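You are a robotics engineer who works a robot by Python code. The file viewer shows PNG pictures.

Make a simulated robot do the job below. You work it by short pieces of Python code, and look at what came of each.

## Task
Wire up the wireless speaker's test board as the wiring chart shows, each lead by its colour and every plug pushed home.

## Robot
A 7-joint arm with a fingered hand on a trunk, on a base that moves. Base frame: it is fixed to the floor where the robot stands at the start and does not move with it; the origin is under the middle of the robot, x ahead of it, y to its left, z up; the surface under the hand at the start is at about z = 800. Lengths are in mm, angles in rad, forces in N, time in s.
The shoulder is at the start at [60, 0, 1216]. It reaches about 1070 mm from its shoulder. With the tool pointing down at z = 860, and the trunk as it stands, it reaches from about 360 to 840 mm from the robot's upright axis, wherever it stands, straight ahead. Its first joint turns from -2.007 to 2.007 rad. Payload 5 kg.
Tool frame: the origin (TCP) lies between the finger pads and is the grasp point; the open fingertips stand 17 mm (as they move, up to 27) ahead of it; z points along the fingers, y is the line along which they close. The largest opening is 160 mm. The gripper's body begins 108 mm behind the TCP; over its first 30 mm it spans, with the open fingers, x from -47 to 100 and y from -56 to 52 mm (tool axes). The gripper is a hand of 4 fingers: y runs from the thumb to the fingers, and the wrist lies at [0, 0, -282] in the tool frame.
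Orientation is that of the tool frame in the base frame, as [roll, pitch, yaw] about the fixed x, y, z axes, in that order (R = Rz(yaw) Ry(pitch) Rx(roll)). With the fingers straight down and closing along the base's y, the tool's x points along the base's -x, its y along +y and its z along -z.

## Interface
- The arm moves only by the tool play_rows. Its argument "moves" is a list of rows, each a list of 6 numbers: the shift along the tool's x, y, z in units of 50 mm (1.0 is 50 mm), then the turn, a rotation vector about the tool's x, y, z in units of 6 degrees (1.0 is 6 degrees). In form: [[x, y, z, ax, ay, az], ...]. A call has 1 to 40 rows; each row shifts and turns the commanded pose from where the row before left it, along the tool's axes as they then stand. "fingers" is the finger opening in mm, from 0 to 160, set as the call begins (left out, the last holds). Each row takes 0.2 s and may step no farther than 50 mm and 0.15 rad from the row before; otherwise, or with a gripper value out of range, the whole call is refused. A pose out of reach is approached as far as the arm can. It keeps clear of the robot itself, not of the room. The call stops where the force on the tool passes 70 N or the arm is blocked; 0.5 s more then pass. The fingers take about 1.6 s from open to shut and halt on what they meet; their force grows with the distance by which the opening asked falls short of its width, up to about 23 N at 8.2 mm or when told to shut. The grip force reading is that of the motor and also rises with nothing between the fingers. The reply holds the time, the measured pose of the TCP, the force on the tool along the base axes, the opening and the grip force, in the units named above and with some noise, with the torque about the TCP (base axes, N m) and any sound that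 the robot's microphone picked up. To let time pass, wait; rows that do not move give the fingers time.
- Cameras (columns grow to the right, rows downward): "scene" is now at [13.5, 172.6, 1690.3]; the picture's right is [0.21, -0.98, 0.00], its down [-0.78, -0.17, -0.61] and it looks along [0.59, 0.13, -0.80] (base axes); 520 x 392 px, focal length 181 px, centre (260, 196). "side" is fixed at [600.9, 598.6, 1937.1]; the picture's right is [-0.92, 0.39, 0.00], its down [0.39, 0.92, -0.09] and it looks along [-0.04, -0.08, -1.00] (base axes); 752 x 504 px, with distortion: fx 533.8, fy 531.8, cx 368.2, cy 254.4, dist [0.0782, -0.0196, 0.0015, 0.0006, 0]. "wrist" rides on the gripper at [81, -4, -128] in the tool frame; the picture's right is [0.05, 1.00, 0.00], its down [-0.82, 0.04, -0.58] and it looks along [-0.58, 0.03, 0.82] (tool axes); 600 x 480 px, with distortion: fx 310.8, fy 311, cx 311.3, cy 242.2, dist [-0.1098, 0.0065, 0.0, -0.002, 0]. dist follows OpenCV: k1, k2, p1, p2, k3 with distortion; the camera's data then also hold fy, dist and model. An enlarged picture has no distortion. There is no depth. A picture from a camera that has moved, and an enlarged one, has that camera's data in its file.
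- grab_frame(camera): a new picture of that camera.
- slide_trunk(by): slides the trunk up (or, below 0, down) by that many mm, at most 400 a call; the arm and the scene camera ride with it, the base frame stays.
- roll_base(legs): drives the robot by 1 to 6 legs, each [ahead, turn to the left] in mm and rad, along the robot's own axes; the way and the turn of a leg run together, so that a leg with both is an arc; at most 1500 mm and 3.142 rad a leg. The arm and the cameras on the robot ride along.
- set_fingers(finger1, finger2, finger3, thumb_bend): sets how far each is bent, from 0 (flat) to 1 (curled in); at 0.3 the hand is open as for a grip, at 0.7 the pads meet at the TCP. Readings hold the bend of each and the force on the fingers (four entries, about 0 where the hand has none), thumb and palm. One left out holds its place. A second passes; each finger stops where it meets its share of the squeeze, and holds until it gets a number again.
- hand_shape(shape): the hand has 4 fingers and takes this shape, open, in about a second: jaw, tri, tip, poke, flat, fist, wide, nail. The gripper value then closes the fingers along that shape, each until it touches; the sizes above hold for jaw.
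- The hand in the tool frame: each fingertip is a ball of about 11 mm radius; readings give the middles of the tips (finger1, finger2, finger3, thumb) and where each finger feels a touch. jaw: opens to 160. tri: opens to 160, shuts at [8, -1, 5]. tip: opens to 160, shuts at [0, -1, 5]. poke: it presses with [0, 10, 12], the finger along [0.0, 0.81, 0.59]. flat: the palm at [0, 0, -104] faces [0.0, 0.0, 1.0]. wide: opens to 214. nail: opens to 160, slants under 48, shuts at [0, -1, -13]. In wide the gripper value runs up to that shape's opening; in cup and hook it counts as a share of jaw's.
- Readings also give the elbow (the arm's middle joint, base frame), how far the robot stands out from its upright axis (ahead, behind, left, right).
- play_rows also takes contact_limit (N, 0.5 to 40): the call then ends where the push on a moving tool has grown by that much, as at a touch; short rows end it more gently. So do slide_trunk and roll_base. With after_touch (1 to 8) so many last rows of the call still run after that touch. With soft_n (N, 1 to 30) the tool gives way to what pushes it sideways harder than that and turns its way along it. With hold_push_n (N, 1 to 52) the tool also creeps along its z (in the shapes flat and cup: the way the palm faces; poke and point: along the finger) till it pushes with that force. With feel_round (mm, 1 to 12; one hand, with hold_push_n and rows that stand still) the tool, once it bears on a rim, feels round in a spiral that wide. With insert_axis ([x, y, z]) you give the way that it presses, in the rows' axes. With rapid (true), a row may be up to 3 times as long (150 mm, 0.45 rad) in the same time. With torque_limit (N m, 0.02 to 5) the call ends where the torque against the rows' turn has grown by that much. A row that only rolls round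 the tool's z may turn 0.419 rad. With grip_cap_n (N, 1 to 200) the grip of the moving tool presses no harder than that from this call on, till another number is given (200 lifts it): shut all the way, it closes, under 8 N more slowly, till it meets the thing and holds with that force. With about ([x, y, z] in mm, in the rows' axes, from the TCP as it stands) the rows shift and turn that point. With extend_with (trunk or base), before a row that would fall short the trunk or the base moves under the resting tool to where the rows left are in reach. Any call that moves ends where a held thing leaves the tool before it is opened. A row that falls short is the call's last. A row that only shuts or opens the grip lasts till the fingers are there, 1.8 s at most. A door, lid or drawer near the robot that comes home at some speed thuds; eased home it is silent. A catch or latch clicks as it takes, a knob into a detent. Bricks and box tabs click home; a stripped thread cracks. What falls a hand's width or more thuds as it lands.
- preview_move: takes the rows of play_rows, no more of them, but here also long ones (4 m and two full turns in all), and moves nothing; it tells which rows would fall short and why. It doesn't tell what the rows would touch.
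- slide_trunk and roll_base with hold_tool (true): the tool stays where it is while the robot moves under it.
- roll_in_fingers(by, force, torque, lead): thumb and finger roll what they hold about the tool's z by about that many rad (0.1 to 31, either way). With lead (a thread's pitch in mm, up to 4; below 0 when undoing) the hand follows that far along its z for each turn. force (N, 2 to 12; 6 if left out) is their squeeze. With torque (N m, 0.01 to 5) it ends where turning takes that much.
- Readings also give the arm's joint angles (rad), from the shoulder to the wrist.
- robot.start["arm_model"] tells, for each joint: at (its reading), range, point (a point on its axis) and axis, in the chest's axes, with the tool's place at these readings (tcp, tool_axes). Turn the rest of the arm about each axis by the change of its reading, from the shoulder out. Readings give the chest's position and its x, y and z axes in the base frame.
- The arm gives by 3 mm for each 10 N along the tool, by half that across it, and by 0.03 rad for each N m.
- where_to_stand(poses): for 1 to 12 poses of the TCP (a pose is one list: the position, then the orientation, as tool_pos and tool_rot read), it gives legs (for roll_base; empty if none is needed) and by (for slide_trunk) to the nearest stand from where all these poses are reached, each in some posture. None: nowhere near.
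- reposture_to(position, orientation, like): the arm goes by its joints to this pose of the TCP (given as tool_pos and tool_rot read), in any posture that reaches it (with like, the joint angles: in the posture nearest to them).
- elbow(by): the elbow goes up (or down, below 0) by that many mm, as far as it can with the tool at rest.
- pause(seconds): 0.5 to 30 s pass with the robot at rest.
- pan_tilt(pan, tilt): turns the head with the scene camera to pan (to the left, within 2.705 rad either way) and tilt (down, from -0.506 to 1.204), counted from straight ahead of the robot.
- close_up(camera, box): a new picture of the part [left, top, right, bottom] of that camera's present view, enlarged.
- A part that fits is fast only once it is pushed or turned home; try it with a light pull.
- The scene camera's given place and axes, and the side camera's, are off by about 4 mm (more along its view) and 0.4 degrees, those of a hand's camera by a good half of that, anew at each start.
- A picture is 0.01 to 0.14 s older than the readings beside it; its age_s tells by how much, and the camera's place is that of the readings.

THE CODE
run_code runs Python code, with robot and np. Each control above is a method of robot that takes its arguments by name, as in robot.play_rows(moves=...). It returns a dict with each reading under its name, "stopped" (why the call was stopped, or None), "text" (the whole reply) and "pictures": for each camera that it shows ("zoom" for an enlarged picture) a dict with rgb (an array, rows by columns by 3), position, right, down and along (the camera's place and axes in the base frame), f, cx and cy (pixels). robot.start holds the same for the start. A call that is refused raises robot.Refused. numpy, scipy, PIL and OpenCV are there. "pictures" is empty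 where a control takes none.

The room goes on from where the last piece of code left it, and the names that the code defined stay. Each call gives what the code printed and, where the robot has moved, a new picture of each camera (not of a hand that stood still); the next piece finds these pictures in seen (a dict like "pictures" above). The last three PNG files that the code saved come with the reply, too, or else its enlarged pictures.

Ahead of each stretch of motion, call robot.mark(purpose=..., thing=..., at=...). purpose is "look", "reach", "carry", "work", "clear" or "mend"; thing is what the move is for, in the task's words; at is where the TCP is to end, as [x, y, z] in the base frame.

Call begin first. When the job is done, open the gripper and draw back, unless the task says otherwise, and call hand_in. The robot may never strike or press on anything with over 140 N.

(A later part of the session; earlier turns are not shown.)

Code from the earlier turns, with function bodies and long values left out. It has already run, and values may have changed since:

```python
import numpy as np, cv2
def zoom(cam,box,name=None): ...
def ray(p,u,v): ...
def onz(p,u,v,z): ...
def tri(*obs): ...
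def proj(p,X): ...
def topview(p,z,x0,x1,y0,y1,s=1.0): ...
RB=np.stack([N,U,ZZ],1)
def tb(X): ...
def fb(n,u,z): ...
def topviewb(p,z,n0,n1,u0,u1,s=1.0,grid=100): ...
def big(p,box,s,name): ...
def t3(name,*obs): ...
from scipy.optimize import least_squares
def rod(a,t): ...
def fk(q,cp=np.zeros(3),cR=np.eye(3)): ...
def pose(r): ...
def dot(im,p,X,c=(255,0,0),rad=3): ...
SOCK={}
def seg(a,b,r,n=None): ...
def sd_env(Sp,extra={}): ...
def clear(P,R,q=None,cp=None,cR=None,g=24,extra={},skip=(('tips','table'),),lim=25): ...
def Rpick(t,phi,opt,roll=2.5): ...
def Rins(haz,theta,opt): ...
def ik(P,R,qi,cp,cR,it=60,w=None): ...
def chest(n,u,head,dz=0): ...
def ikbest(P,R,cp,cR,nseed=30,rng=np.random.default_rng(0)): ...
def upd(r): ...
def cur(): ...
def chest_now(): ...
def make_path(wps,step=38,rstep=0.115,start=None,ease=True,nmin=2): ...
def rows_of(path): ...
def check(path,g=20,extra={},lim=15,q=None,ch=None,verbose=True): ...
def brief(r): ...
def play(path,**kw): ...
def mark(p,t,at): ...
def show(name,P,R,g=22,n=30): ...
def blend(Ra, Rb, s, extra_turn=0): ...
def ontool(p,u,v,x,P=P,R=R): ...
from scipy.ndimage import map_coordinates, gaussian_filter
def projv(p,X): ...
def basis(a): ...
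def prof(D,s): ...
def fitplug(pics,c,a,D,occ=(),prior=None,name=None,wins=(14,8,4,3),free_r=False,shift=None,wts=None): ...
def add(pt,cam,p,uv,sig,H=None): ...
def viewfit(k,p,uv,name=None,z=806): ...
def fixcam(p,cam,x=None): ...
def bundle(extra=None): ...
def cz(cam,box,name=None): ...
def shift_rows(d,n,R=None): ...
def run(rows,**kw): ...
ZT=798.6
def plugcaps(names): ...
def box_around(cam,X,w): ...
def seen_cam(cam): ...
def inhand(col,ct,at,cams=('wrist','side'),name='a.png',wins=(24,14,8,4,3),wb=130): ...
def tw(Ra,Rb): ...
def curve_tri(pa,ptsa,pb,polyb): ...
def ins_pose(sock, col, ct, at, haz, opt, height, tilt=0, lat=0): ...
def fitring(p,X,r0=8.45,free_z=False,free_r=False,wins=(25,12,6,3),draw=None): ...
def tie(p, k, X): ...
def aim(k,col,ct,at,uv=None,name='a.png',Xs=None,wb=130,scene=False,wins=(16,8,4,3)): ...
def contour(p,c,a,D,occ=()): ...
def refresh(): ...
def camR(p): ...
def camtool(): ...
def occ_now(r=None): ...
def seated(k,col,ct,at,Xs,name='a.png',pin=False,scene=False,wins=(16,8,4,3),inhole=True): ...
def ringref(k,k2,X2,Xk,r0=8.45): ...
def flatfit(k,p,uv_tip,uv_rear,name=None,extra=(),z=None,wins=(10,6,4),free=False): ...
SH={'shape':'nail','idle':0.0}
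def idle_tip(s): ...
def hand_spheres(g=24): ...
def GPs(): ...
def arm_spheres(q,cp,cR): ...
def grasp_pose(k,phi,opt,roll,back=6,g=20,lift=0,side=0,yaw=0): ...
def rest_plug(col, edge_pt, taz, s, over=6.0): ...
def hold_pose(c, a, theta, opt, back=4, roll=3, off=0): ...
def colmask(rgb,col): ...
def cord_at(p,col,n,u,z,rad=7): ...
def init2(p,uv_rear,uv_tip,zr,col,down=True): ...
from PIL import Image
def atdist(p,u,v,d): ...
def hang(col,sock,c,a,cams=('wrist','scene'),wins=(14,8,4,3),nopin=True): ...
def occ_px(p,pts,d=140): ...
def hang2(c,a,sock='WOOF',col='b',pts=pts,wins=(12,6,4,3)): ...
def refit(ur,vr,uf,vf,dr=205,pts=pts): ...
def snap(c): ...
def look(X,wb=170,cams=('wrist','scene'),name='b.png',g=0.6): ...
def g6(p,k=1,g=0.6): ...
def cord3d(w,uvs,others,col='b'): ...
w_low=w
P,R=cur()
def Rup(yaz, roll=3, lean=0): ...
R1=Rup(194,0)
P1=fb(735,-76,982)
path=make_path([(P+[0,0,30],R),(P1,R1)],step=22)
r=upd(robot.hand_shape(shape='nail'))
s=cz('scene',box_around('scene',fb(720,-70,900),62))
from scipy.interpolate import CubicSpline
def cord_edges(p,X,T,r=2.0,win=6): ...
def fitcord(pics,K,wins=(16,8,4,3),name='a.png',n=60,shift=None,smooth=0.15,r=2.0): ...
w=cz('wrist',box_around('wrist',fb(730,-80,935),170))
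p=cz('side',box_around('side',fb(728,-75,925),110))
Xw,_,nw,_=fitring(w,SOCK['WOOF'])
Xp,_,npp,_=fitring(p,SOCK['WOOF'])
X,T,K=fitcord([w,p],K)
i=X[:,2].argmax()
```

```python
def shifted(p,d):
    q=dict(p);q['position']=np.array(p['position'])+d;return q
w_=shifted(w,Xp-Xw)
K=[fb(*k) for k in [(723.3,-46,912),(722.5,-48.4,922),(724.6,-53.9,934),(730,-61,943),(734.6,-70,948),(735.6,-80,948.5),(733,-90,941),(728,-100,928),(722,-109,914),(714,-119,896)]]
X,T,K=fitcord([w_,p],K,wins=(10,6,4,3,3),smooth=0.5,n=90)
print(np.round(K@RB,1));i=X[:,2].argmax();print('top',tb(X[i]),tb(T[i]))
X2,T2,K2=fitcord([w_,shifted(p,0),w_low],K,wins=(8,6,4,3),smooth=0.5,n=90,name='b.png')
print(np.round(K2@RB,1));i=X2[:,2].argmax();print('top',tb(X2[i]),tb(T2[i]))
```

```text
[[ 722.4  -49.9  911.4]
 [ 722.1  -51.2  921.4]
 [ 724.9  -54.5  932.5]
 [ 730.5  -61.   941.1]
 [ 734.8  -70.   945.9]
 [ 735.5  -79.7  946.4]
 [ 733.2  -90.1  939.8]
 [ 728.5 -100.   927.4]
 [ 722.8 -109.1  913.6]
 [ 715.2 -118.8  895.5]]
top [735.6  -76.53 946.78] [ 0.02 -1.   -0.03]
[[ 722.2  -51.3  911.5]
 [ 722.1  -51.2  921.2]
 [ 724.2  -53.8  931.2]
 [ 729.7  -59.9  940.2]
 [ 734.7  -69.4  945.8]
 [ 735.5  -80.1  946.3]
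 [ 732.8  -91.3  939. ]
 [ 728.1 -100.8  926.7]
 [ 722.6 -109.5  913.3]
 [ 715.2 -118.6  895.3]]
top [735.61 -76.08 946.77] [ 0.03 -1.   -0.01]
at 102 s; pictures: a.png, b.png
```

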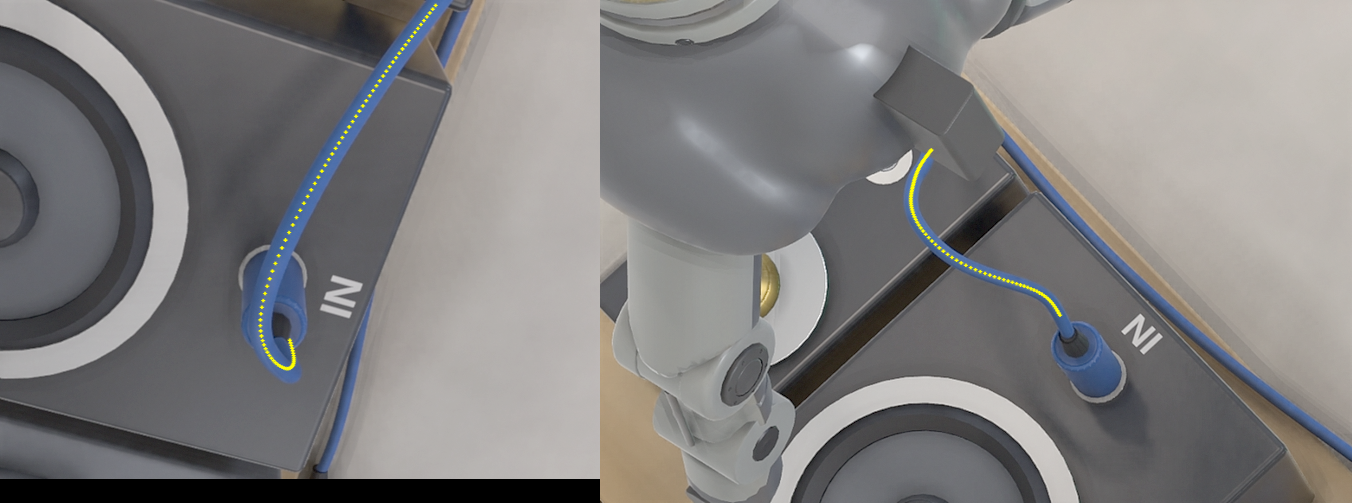

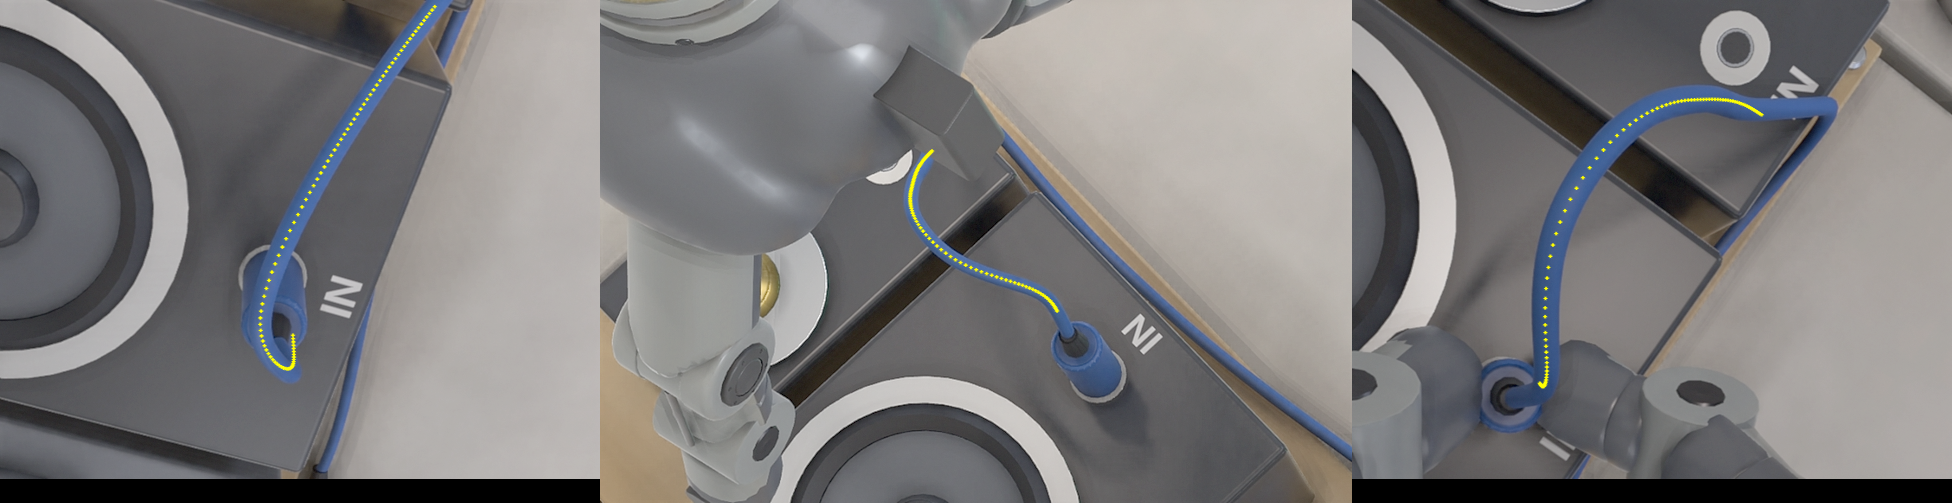

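```python
R1=Rup(183,3);P1=fb(735.6,-76,947)-R1@[0,-1.2,-4]
P,R=cur();mark('reach','blue lead',P1)
path=make_path([(P1,R1)],step=6,rstep=0.04);check(path,g=30)
r=play(path,fingers=14)
w=cz('wrist',box_around('wrist',P1,150));p=cz('side',box_around('side',P1,110))
Image.fromarray(np.hstack([g6(w),g6(p)[:479]])).save('b.png')
```

```text
rows 9 q end [-0.59  1.05 -0.57  1.17  0.16  1.33  2.35] 
 near: []
t 105.5 stop None | pos [733.92 -75.12 942.9 ] F [0.28 0.75 0.3 ] M [0.01, 0.01, 0.0] gap 15.8 gf 0.1 [0.0, 0.0, 0.0, 0.0, 0.1, 0.1]
  tips [[29.1, 122.3, -12.0], [0.1, 16.2, -11.1], [-30.3, 120.3, -10.5], [0.1, -22.5, -12.9]] q [-0.585, 1.045, -0.571, 1.169, 0.169, 1.325, 2.354] chest z 1216.1
   ["joints allow a turn about the tool's z of: [1.396, -5.934]"]
  err [-0.27  0.95 -0.17] [ 0.19 -0.26 -0.24]
at 106 s; pictures: scene, wrist, side, b.png
```

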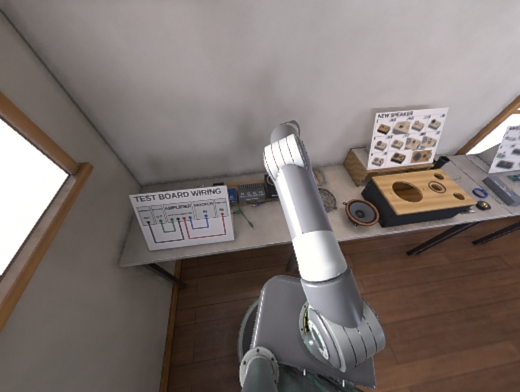

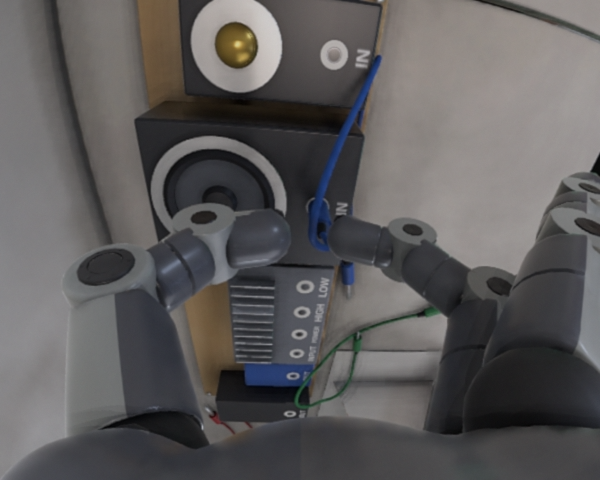

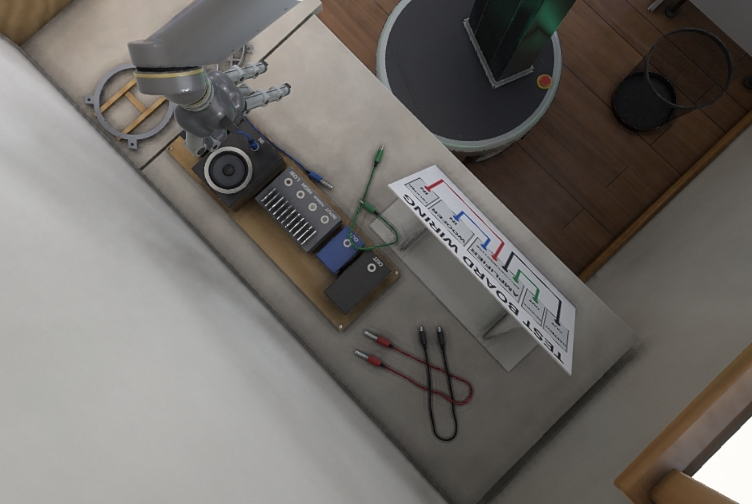

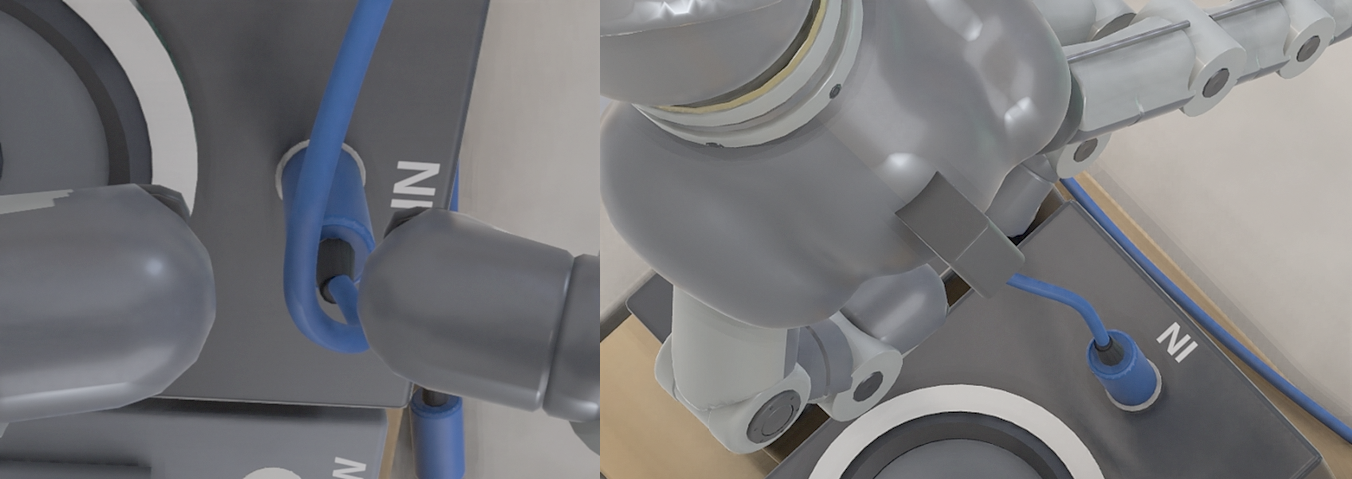

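```python
r=run([[0]*6],fingers=0,grip_cap_n=8)
w=cz('wrist',box_around('wrist',P1,110));Image.fromarray(g6(w)).save('b.png')
```

```text
t 106.7 stop None | pos [733.89 -75.22 942.9 ] F [ 0.16 -0.7   0.5 ] M [-0.02, 0.01, 0.0] gap 0.2 gf 2.7 [0.1, 0.1, 0.1, 0.0, 0.0, 0.0]
  tips [[29.6, 120.6, -11.7], [0.2, 7.5, -9.8], [-30.0, 120.3, -10.9], [0.2, -12.3, -11.6]] q [-0.585, 1.045, -0.571, 1.169, 0.169, 1.325, 2.354] chest z 1216.1
   ['mean force: [0.16, 0.01, 0.31]', "joints allow a turn about the tool's z of: [1.396, -5.934]"]
at 107 s; pictures: scene, wrist, side, b.png
```

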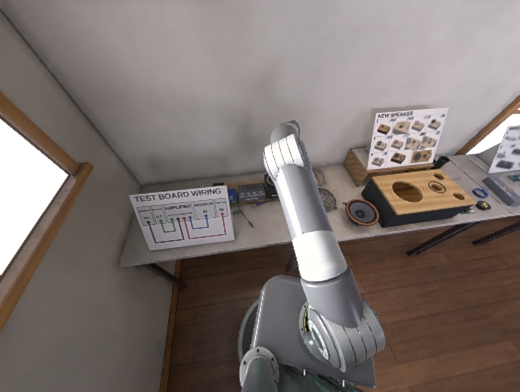

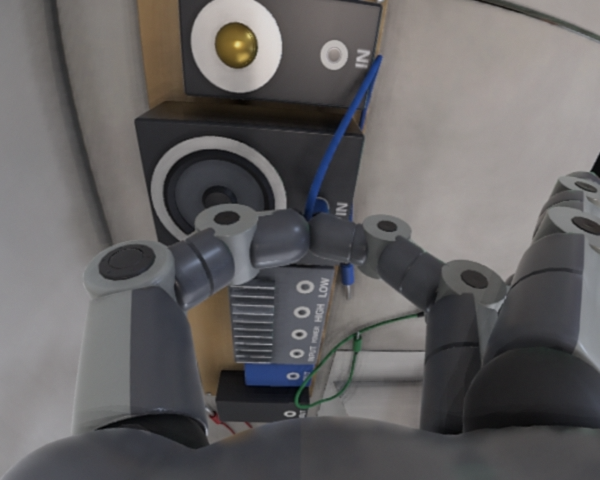

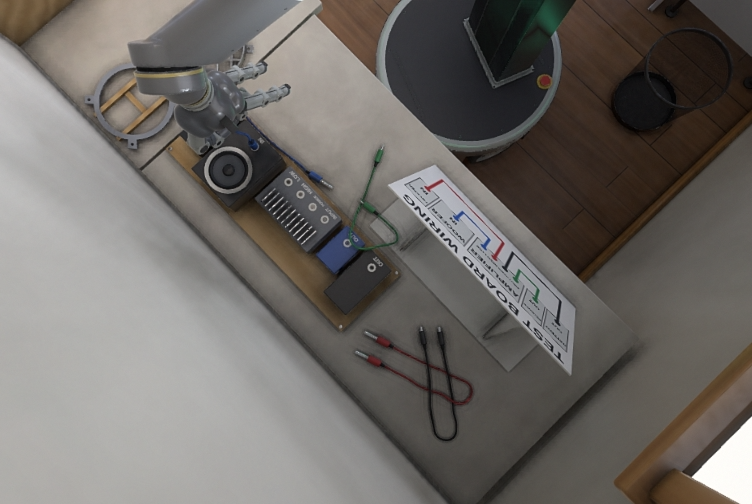

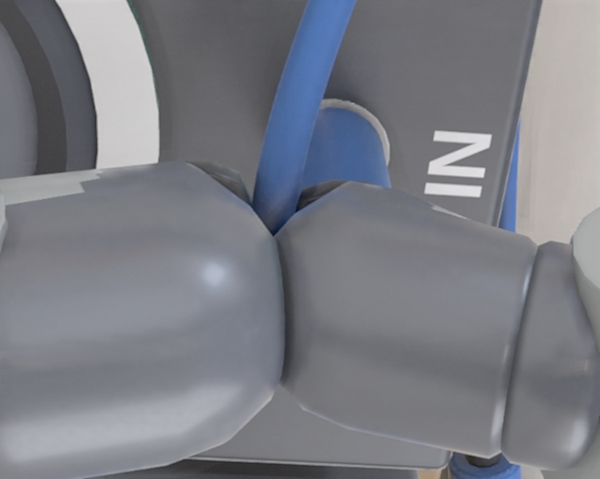

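```python
P,R=cur();d=fb(-15,-25,45)
mark('carry','blue lead, toward its loose plug',fb(690,-125,1200))
r=run([[0]*6]+shift_rows(d,10),contact_limit=2.5)
w=cz('wrist',box_around('wrist',P+d,200));p=cz('side',box_around('side',P+d*0.3,130))
Image.fromarray(np.hstack([g6(w),g6(p)[:479]])).save('b.png')
```

```text
t 108.1 stop stopped in row 4: the force on the tool changed by as much as was asked; the commanded pose now lies on the row's line, as far along as the tool got | pos [731.73 -78.68 949.4 ] F [-0.15  1.02 -1.9 ] M [0.04, 0.0, -0.04] gap 0.2 gf 8.1 [0.0, 0.0, 0.0, 0.0, 0.0, 0.1]
  tips [[29.6, 100.4, 2.2], [0.0, 6.4, -10.2], [-30.1, 98.8, 3.4], [0.2, -12.3, -11.6]] q [-0.585, 1.031, -0.574, 1.183, 0.166, 1.325, 2.347] chest z 1216.1
   ["joints allow a turn about the tool's z of: [1.571, -5.934]", "stopped in row 4: the force on the tool changed by as much as was asked; the commanded pose now lies on the row's line, as far along as the tool got"]
at 108 s; pictures: scene, wrist, side, b.png
```

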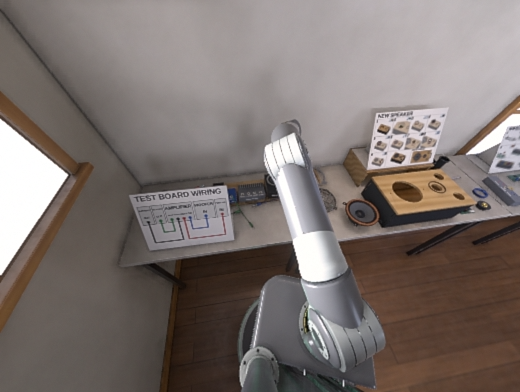

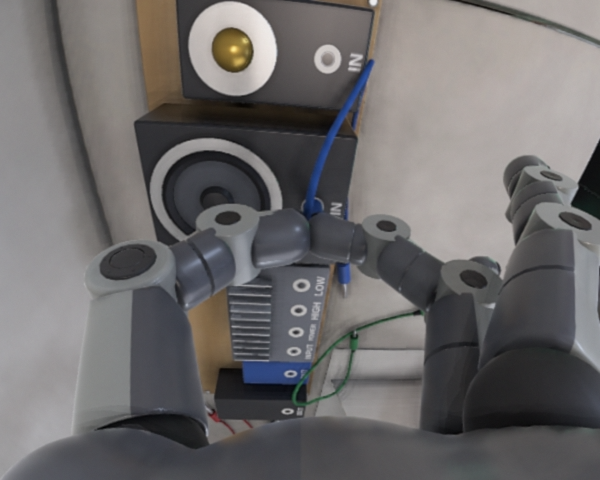

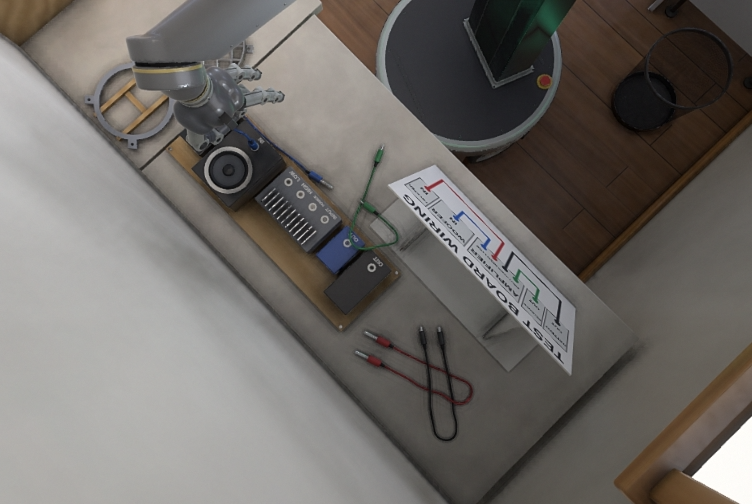

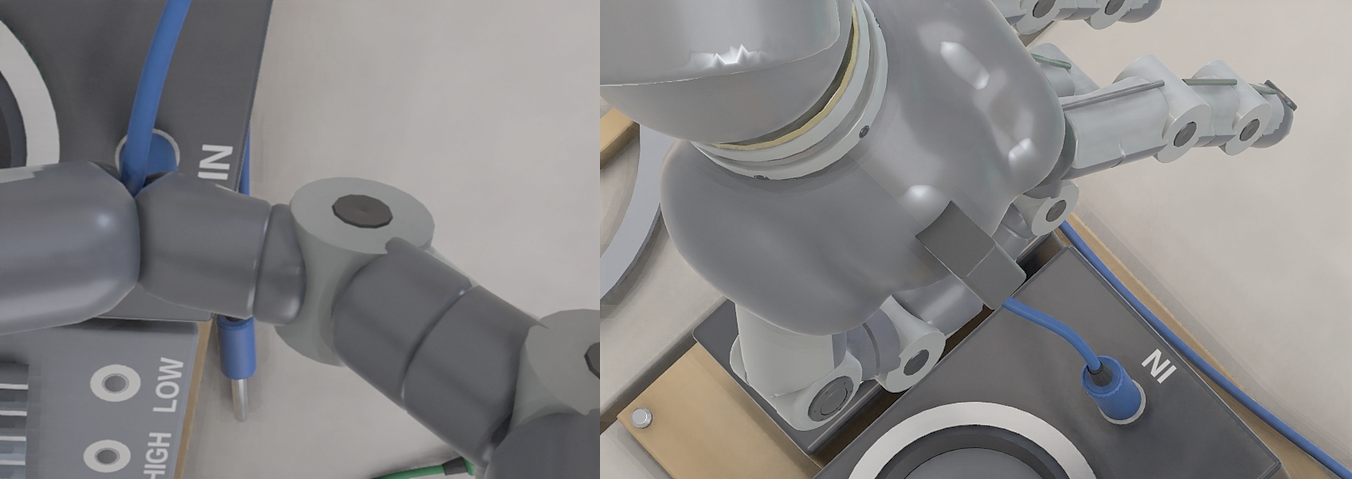

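```python
P,R=cur();d=fb(-10,-32,20)
r=run([[0]*6]*3+shift_rows(d,10),contact_limit=2.5,grip_cap_n=2)
P,R=cur()
w=cz('wrist',box_around('wrist',P,130));p=cz('side',box_around('side',P,130))
Image.fromarray(np.hstack([g6(w),g6(p)[:479]])).save('b.png')
```

```text
t 109.8 stop stopped in row 6: the force on the tool changed by as much as was asked; the commanded pose now lies on the row's line, as far along as the tool got | pos [731.59 -81.62 950.4 ] F [-0.69  1.01 -0.6 ] M [-0.03, 0.05, 0.02] gap 0.2 gf 2.3 [0.1, 0.1, 0.0, 0.1, 0.1, 0.0]
  tips [[29.9, 114.9, -7.0], [0.0, 6.4, -10.2], [-29.7, 115.2, -6.0], [0.2, -12.3, -11.6]] q [-0.583, 1.03, -0.574, 1.183, 0.164, 1.328, 2.344] chest z 1216.1
   ["joints allow a turn about the tool's z of: [1.571, -5.934]", "stopped in row 6: the force on the tool changed by as much as was asked; the commanded pose now lies on the row's line, as far along as the tool got"]
at 110 s; pictures: scene, wrist, side, b.png
```

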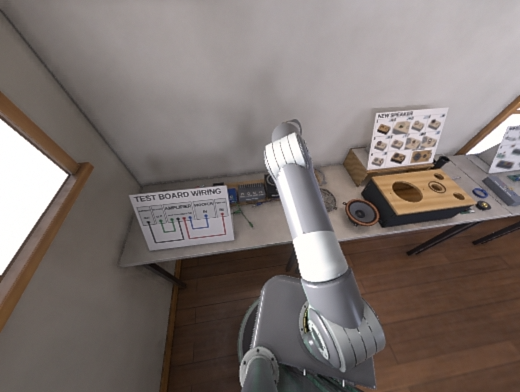

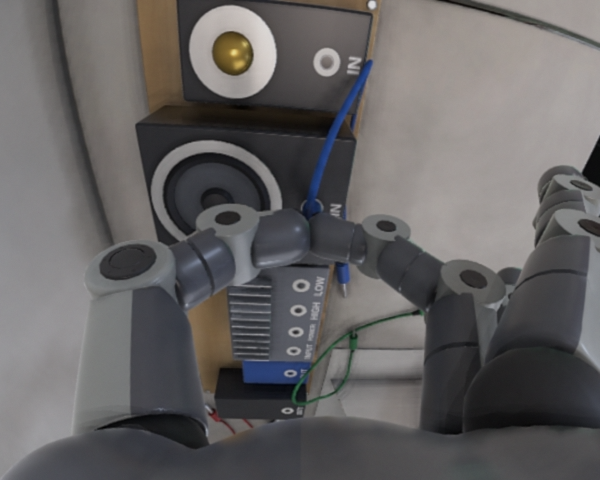

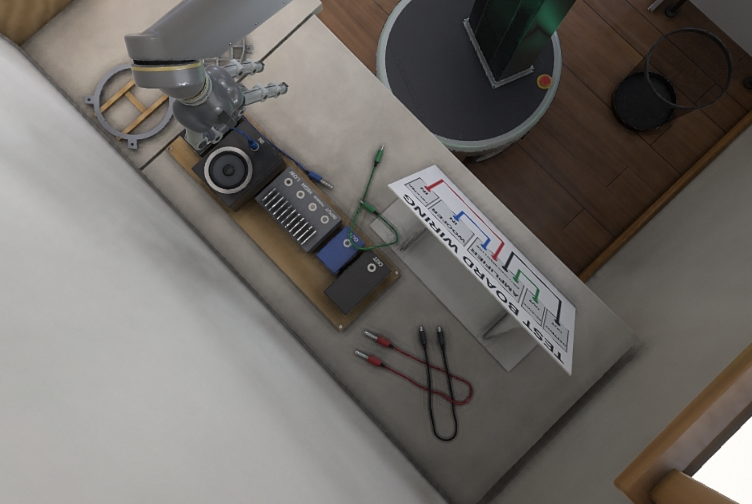

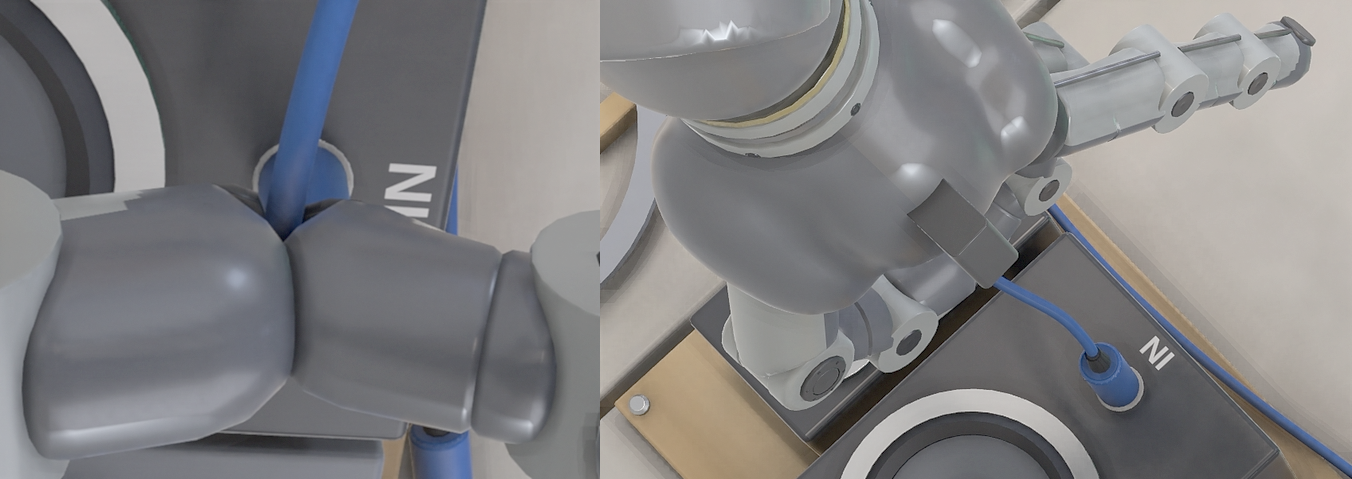

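```python
P,R=cur();d=fb(-6,-26,0)
r=run(shift_rows(d,8)+[[0]*6]*2,contact_limit=4)
P,R=cur()
w=cz('wrist',box_around('wrist',P,130));p=cz('side',box_around('side',P,130))
Image.fromarray(np.hstack([g6(w),g6(p)[:479]])).save('b.png')
```

```text
t 111.1 stop stopped in row 4: the force on the tool changed by as much as was asked; the commanded pose now lies on the row's line, as far along as the tool got | pos [728.34 -87.13 950.5 ] F [ 0.09 -0.04  1.  ] M [0.0, -0.01, -0.03] gap 0.2 gf 1.8 [0.0, 0.0, 0.0, 0.0, 0.1, 0.1]
  tips [[29.9, 114.9, -7.0], [-0.1, 5.0, -11.2], [-29.9, 114.5, -6.9], [0.6, -10.9, -11.8]] q [-0.576, 1.025, -0.576, 1.192, 0.166, 1.323, 2.335] chest z 1216.1
   ["joints allow a turn about the tool's z of: [1.571, -5.934]", "stopped in row 4: the force on the tool changed by as much as was asked; the commanded pose now lies on the row's line, as far along as the tool got"]
at 111 s; pictures: scene, wrist, side, b.png
```

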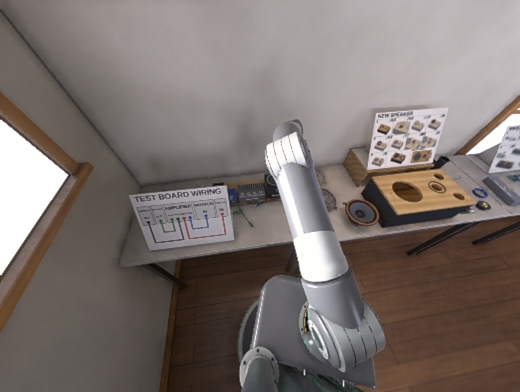

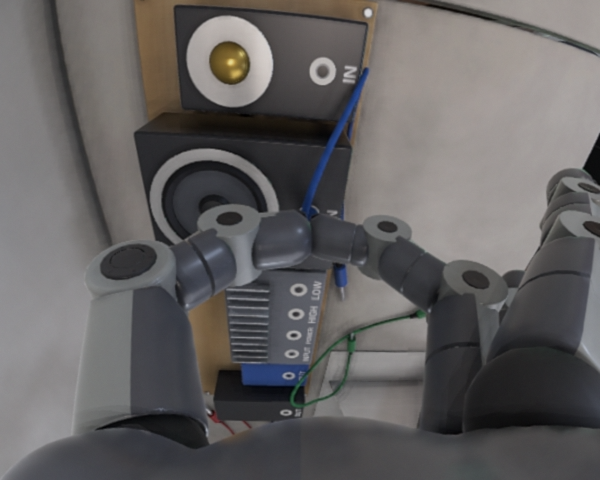

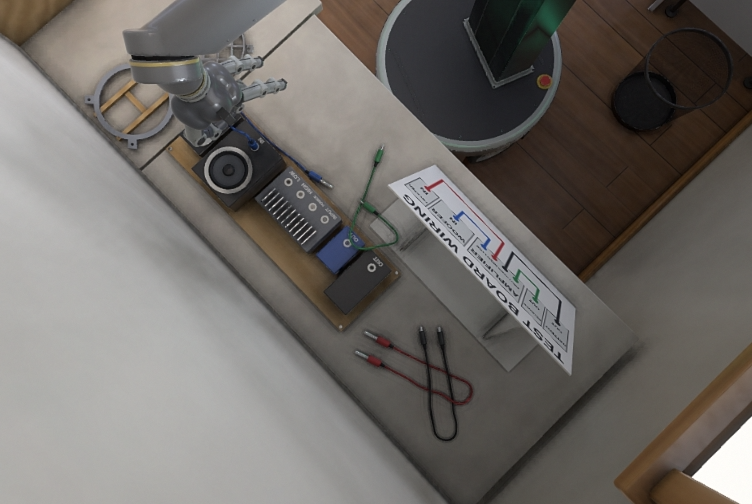

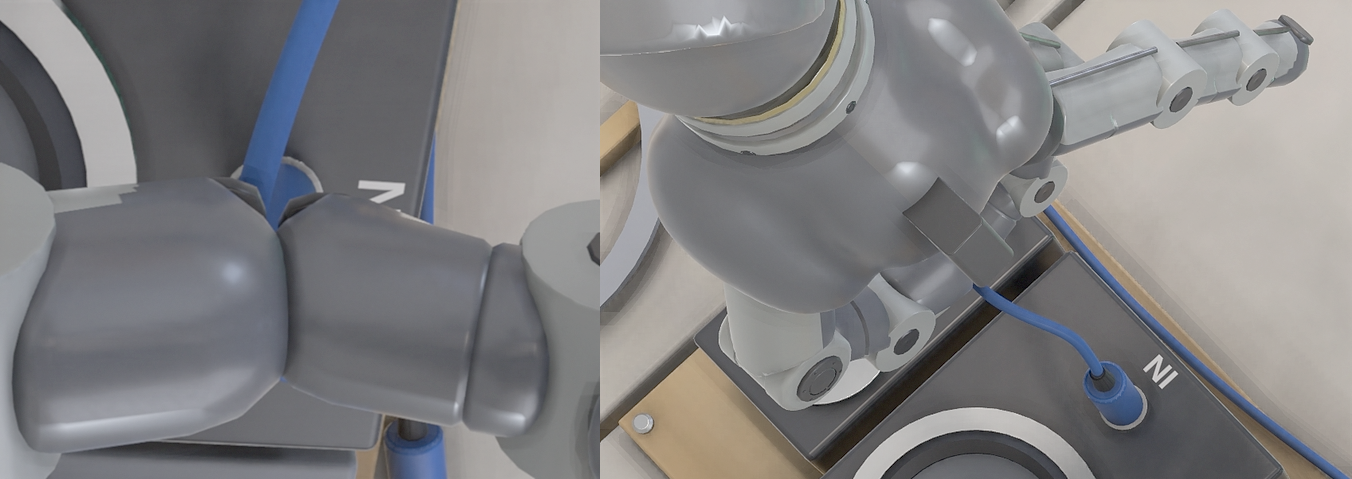

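```python
w=cz('wrist',[230,40,440,208]);Image.fromarray(g6(w)).save('w.png')
print(tb(w['position']))
cord3d(w,[(262,420),(292,340),(330,240),(365,150),(385,100)],[])
for k in [(722.8,-109.1,913.6),(715,-119,895),(703,-136,877),(694,-147,844)]: print(k,proj(w,fb(*k)))
for uv in [(292,340),(330,240),(365,150),(385,100)]:
    print(uv,[tb(onz(w,*uv,z)).round(0).tolist() for z in (920,900,880,860,845)])
```

```text
[ 744.27 -166.69 1078.01]
(262, 420) [ 1394. -2435.  6029.]
(292, 340) [ 1562. -1983.  6332.]
(330, 240) [678. -87. 719.]
(365, 150) [ 703. -141.  878.]
(385, 100) [ 684. -144.  804.]
(722.8, -109.1, 913.6) [267.05 336.85]
(715, -119, 895) [300.74 266.59]
(703, -136, 877) [354.7  173.07]
(694, -147, 844) [375.38 105.29]
(292, 340) [[719.0, -111.0, 920.0], [715.0, -104.0, 900.0], [712.0, -97.0, 880.0], [709.0, -90.0, 860.0], [706.0, -85.0, 845.0]]
(330, 240) [[714.0, -131.0, 920.0], [710.0, -126.0, 900.0], [707.0, -122.0, 880.0], [703.0, -117.0, 860.0], [700.0, -114.0, 845.0]]
(365, 150) [[711.0, -146.0, 920.0], [706.0, -144.0, 900.0], [702.0, -141.0, 880.0], [698.0, -139.0, 860.0], [695.0, -137.0, 845.0]]
(385, 100) [[709.0, -154.0, 920.0], [704.0, -153.0, 900.0], [700.0, -151.0, 880.0], [695.0, -150.0, 860.0], [692.0, -148.0, 845.0]]
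at 111 s; pictures: w.png
```

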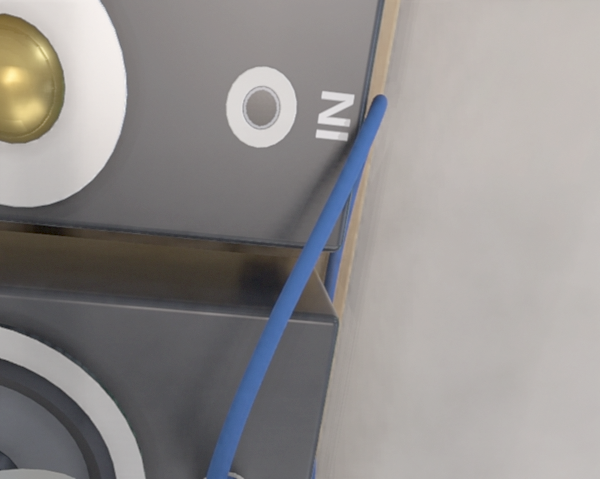

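```python
P,R=cur();R1=Rup(183,2);P1=fb(700.5,-139.5,868)
mark('reach','blue lead',P1)
path=make_path([(fb(716,-120,935),R1),(fb(705,-136,898),R1),(P1,R1)],step=16);check(path,g=26)
r=play(path,fingers=26,grip_cap_n=200,contact_limit=None) if False else play(path,fingers=26,grip_cap_n=200)
P,R=cur()
w=cz('wrist',box_around('wrist',P,170));p=cz('side',box_around('side',P,130))
Image.fromarray(np.hstack([g6(w),g6(p)[:479]])).save('b.png')
```

```text
rows 9 q end [-0.5   1.09 -0.53  1.31  0.29  1.1   2.28] 
 near: [(5.4, 9, ('dist', 'dome')), (5.4, 9, ('pinch', 'dome')), (5.8, 9, ('knuck', 'dome')), (10.9, 9, ('tips', 'tweet')), (11.9, 9, ('dist', 'tweet')), (14.8, 9, ('knuck', 'tweet')), (14.8, 9, ('pinch', 'tweet'))]
t 113.6 stop None | pos [ 701.48 -139.52  868.  ] F [-0.81 -0.44 -0.5 ] M [0.01, 0.02, 0.01] gap 23.6 gf 0.1 [0.0, 0.1, 0.0, 0.0, 0.0, 0.0]
  tips [[29.5, 123.9, -15.1], [-0.8, 23.2, -12.1], [-31.0, 124.4, -14.8], [-0.1, -26.8, -14.8]] q [-0.497, 1.098, -0.536, 1.288, 0.279, 1.117, 2.276] chest z 1216.1
   ["joints allow a turn about the tool's z of: [1.396, -5.934]"]
  err [ 0.98 -0.02  0.  ] [-0.02  0.33 -0.13]
at 114 s; pictures: scene, wrist, side, b.png
```

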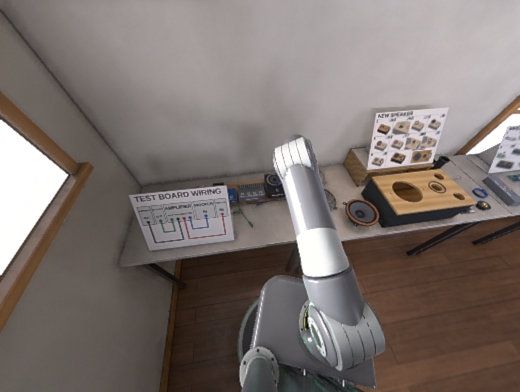

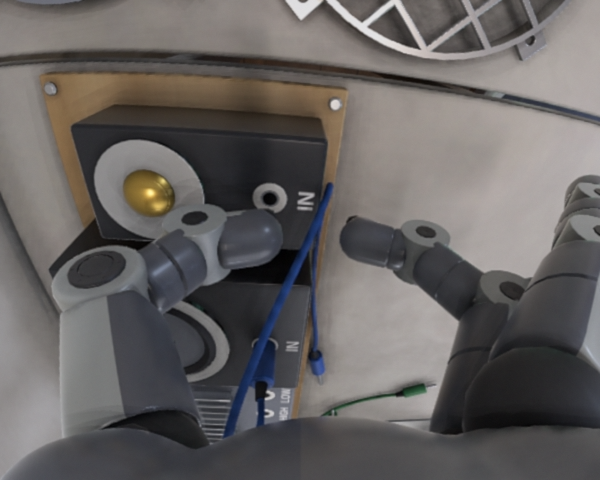

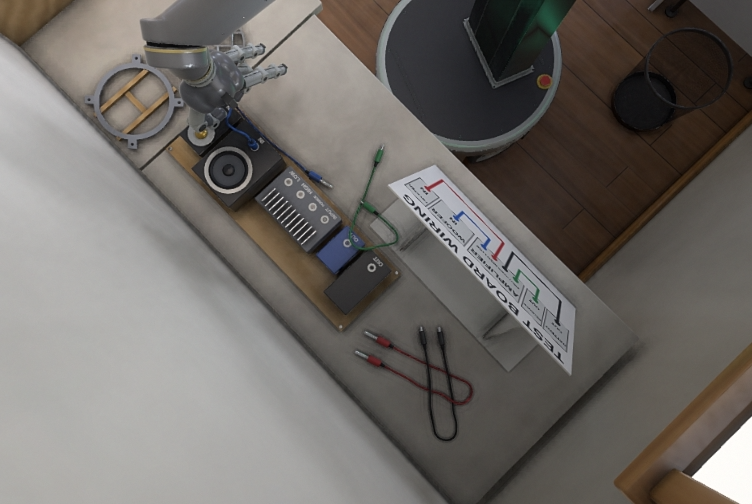

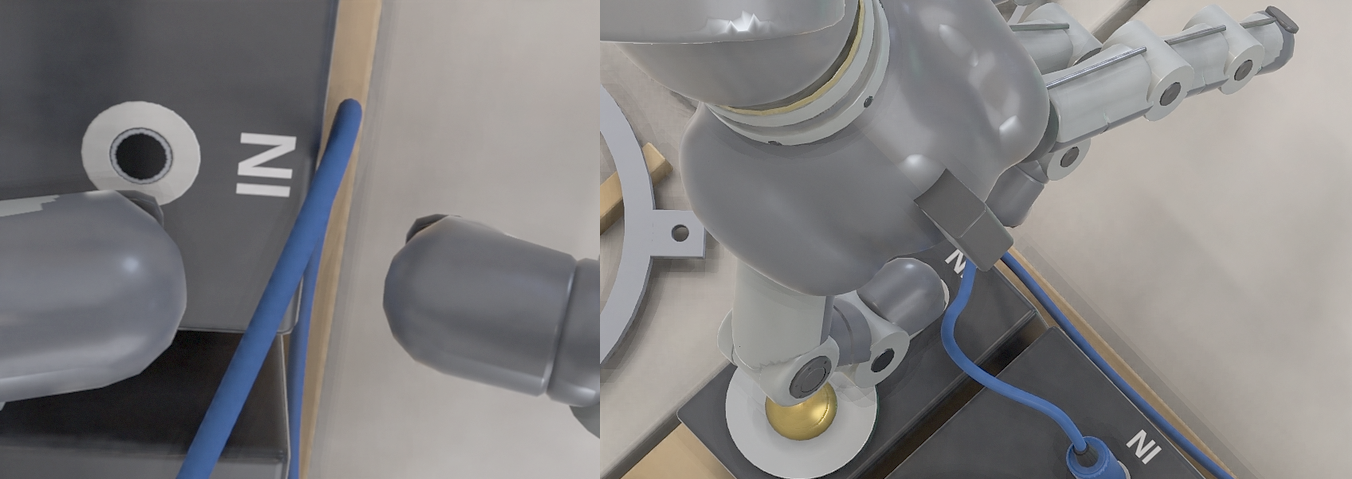

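```python
r=run([[0]*6],fingers=0,grip_cap_n=4)
P,R=cur()
wps=[(fb(672,-128,925),Rup(174,2)),(fb(632,-88,970),Rup(163,2))]
path=make_path(wps,step=22);check(path,g=2)
mark('carry','blue lead, its loop onto the open table',fb(603,-92,850))
r=play(path)
P,R=cur()
w=cz('wrist',[120,0,600,384]);p=cz('side',box_around('side',fb(650,-30,850),200))
Image.fromarray(np.hstack([g6(w),g6(p)[:479]])).save('b.png')
```

```text
t 115.3 stop None | pos [ 702.55 -139.5   869.  ] F [0.55 0.33 1.3 ] M [-0.02, 0.01, -0.02] gap 0.0 gf 4.5 [0.0, 0.0, 0.1, 0.0, 0.0, 0.0]
  tips [[29.5, 123.9, -15.1], [-0.3, 7.8, -9.4], [-31.0, 124.4, -14.8], [-0.1, -12.5, -11.6]] q [-0.499, 1.096, -0.538, 1.288, 0.281, 1.117, 2.278] chest z 1216.1
   ['mean force: [-0.16, 0.2, 0.08]', "joints allow a turn about the tool's z of: [1.396, -5.934]"]
rows 9 q end [-0.73  0.81 -0.69  1.64  0.3   1.12  2.59] 
 near: [(10.3, 0, ('tips', 'tweet')), (10.7, 0, ('knuck', 'dome')), (11.0, 0, ('dist', 'dome')), (11.0, 0, ('pinch', 'dome')), (13.2, 0, ('dist', 'tweet'))]
t 117.7 stop None | pos [629.84 -88.55 969.8 ] F [ 0.27 -0.42  0.7 ] M [-0.03, 0.04, -0.05] gap 0.0 gf 3.6 [0.0, 0.0, 0.0, 0.0, 0.0, 0.1]
  tips [[29.8, 105.0, -1.2], [-0.1, 6.9, -10.4], [-30.3, 105.4, -1.1], [0.4, -12.1, -13.0]] q [-0.738, 0.806, -0.7, 1.648, 0.307, 1.117, 2.583] chest z 1216.1
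   ["joints allow a turn about the tool's z of: [1.396, -6.283]"]
  err [-2.16 -0.55 -0.2 ] [-0.18 -0.2  -0.01]
at 118 s; pictures: scene, wrist, side, b.png
```

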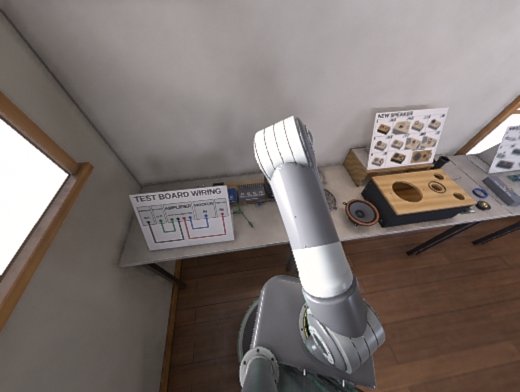

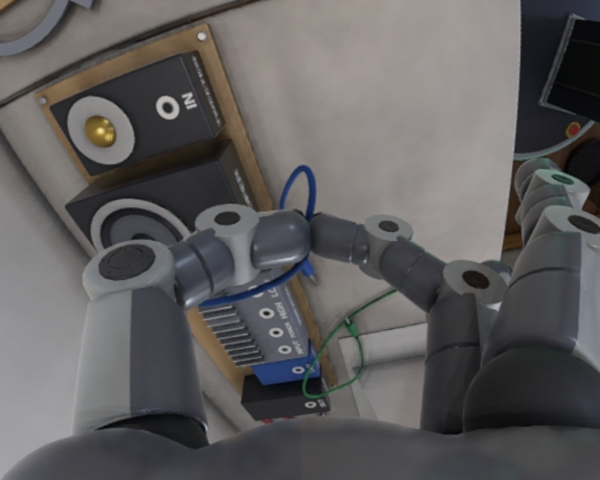

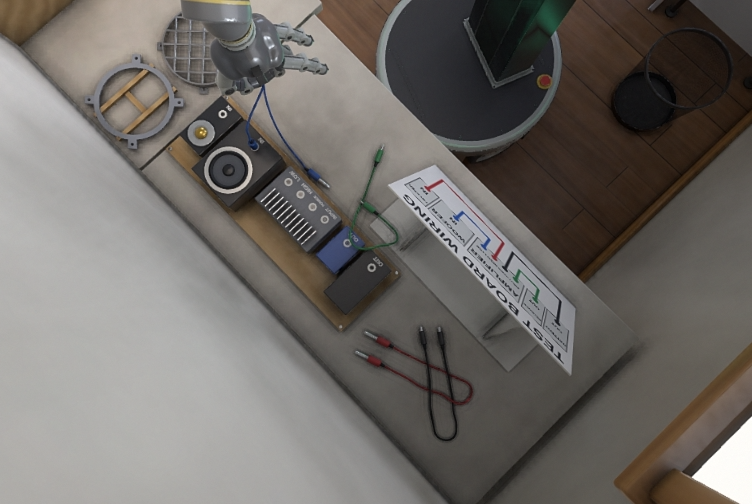

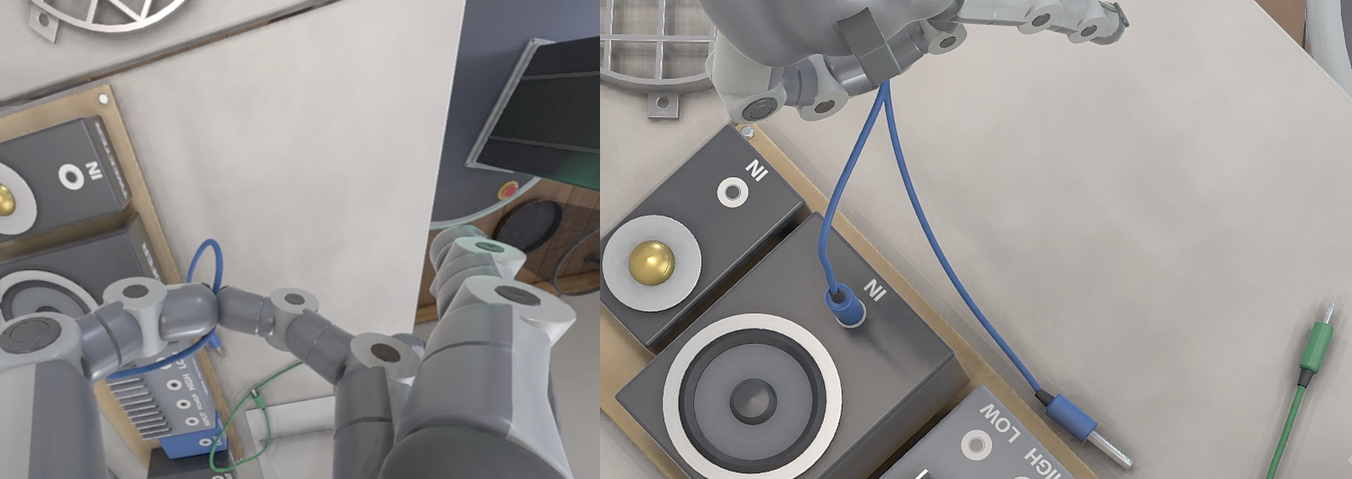

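```python
wps=[(fb(596,-78,935),Rup(160,2)),(fb(586,-66,885),Rup(159,2)),(fb(594,-58,845),Rup(158,2))]
path=make_path(wps,step=22);check(path,g=2)
mark('carry','blue lead, its loop onto the open table',wps[-1][0])
r=play(path)
P,R=cur()
w=cz('wrist',[120,0,600,384]);p=cz('side',box_around('side',fb(630,-20,830),170))
Image.fromarray(np.hstack([g6(w),g6(p)[:479]])).save('b.png')
Image.fromarray(topviewb(p,ZT+2,540,720,-160,140,s=3,grid=20)).save('a.png')
```

```text
rows 9 q end [-0.75  0.95 -0.6   1.77  0.58  0.83  2.65] 
 near: []
t 119.9 stop None | pos [595.3  -57.93 844.4 ] F [ 0.56 -0.21 -0.1 ] M [0.0, 0.0, -0.03] gap 0.0 gf 4.1 [0.0, 0.0, 0.1, 0.0, 0.0, 0.0]
  tips [[29.8, 105.0, -1.2], [-0.1, 6.9, -10.4], [-30.3, 105.4, -1.1], [0.4, -12.1, -13.0]] q [-0.75, 0.96, -0.606, 1.754, 0.567, 0.853, 2.642] chest z 1216.1
   ["joints allow a turn about the tool's z of: [0.873, -6.283]"]
  err [ 1.3   0.07 -0.6 ] [-0.15  0.41  0.52]
at 120 s; pictures: scene, wrist, side, b.png, a.png
```

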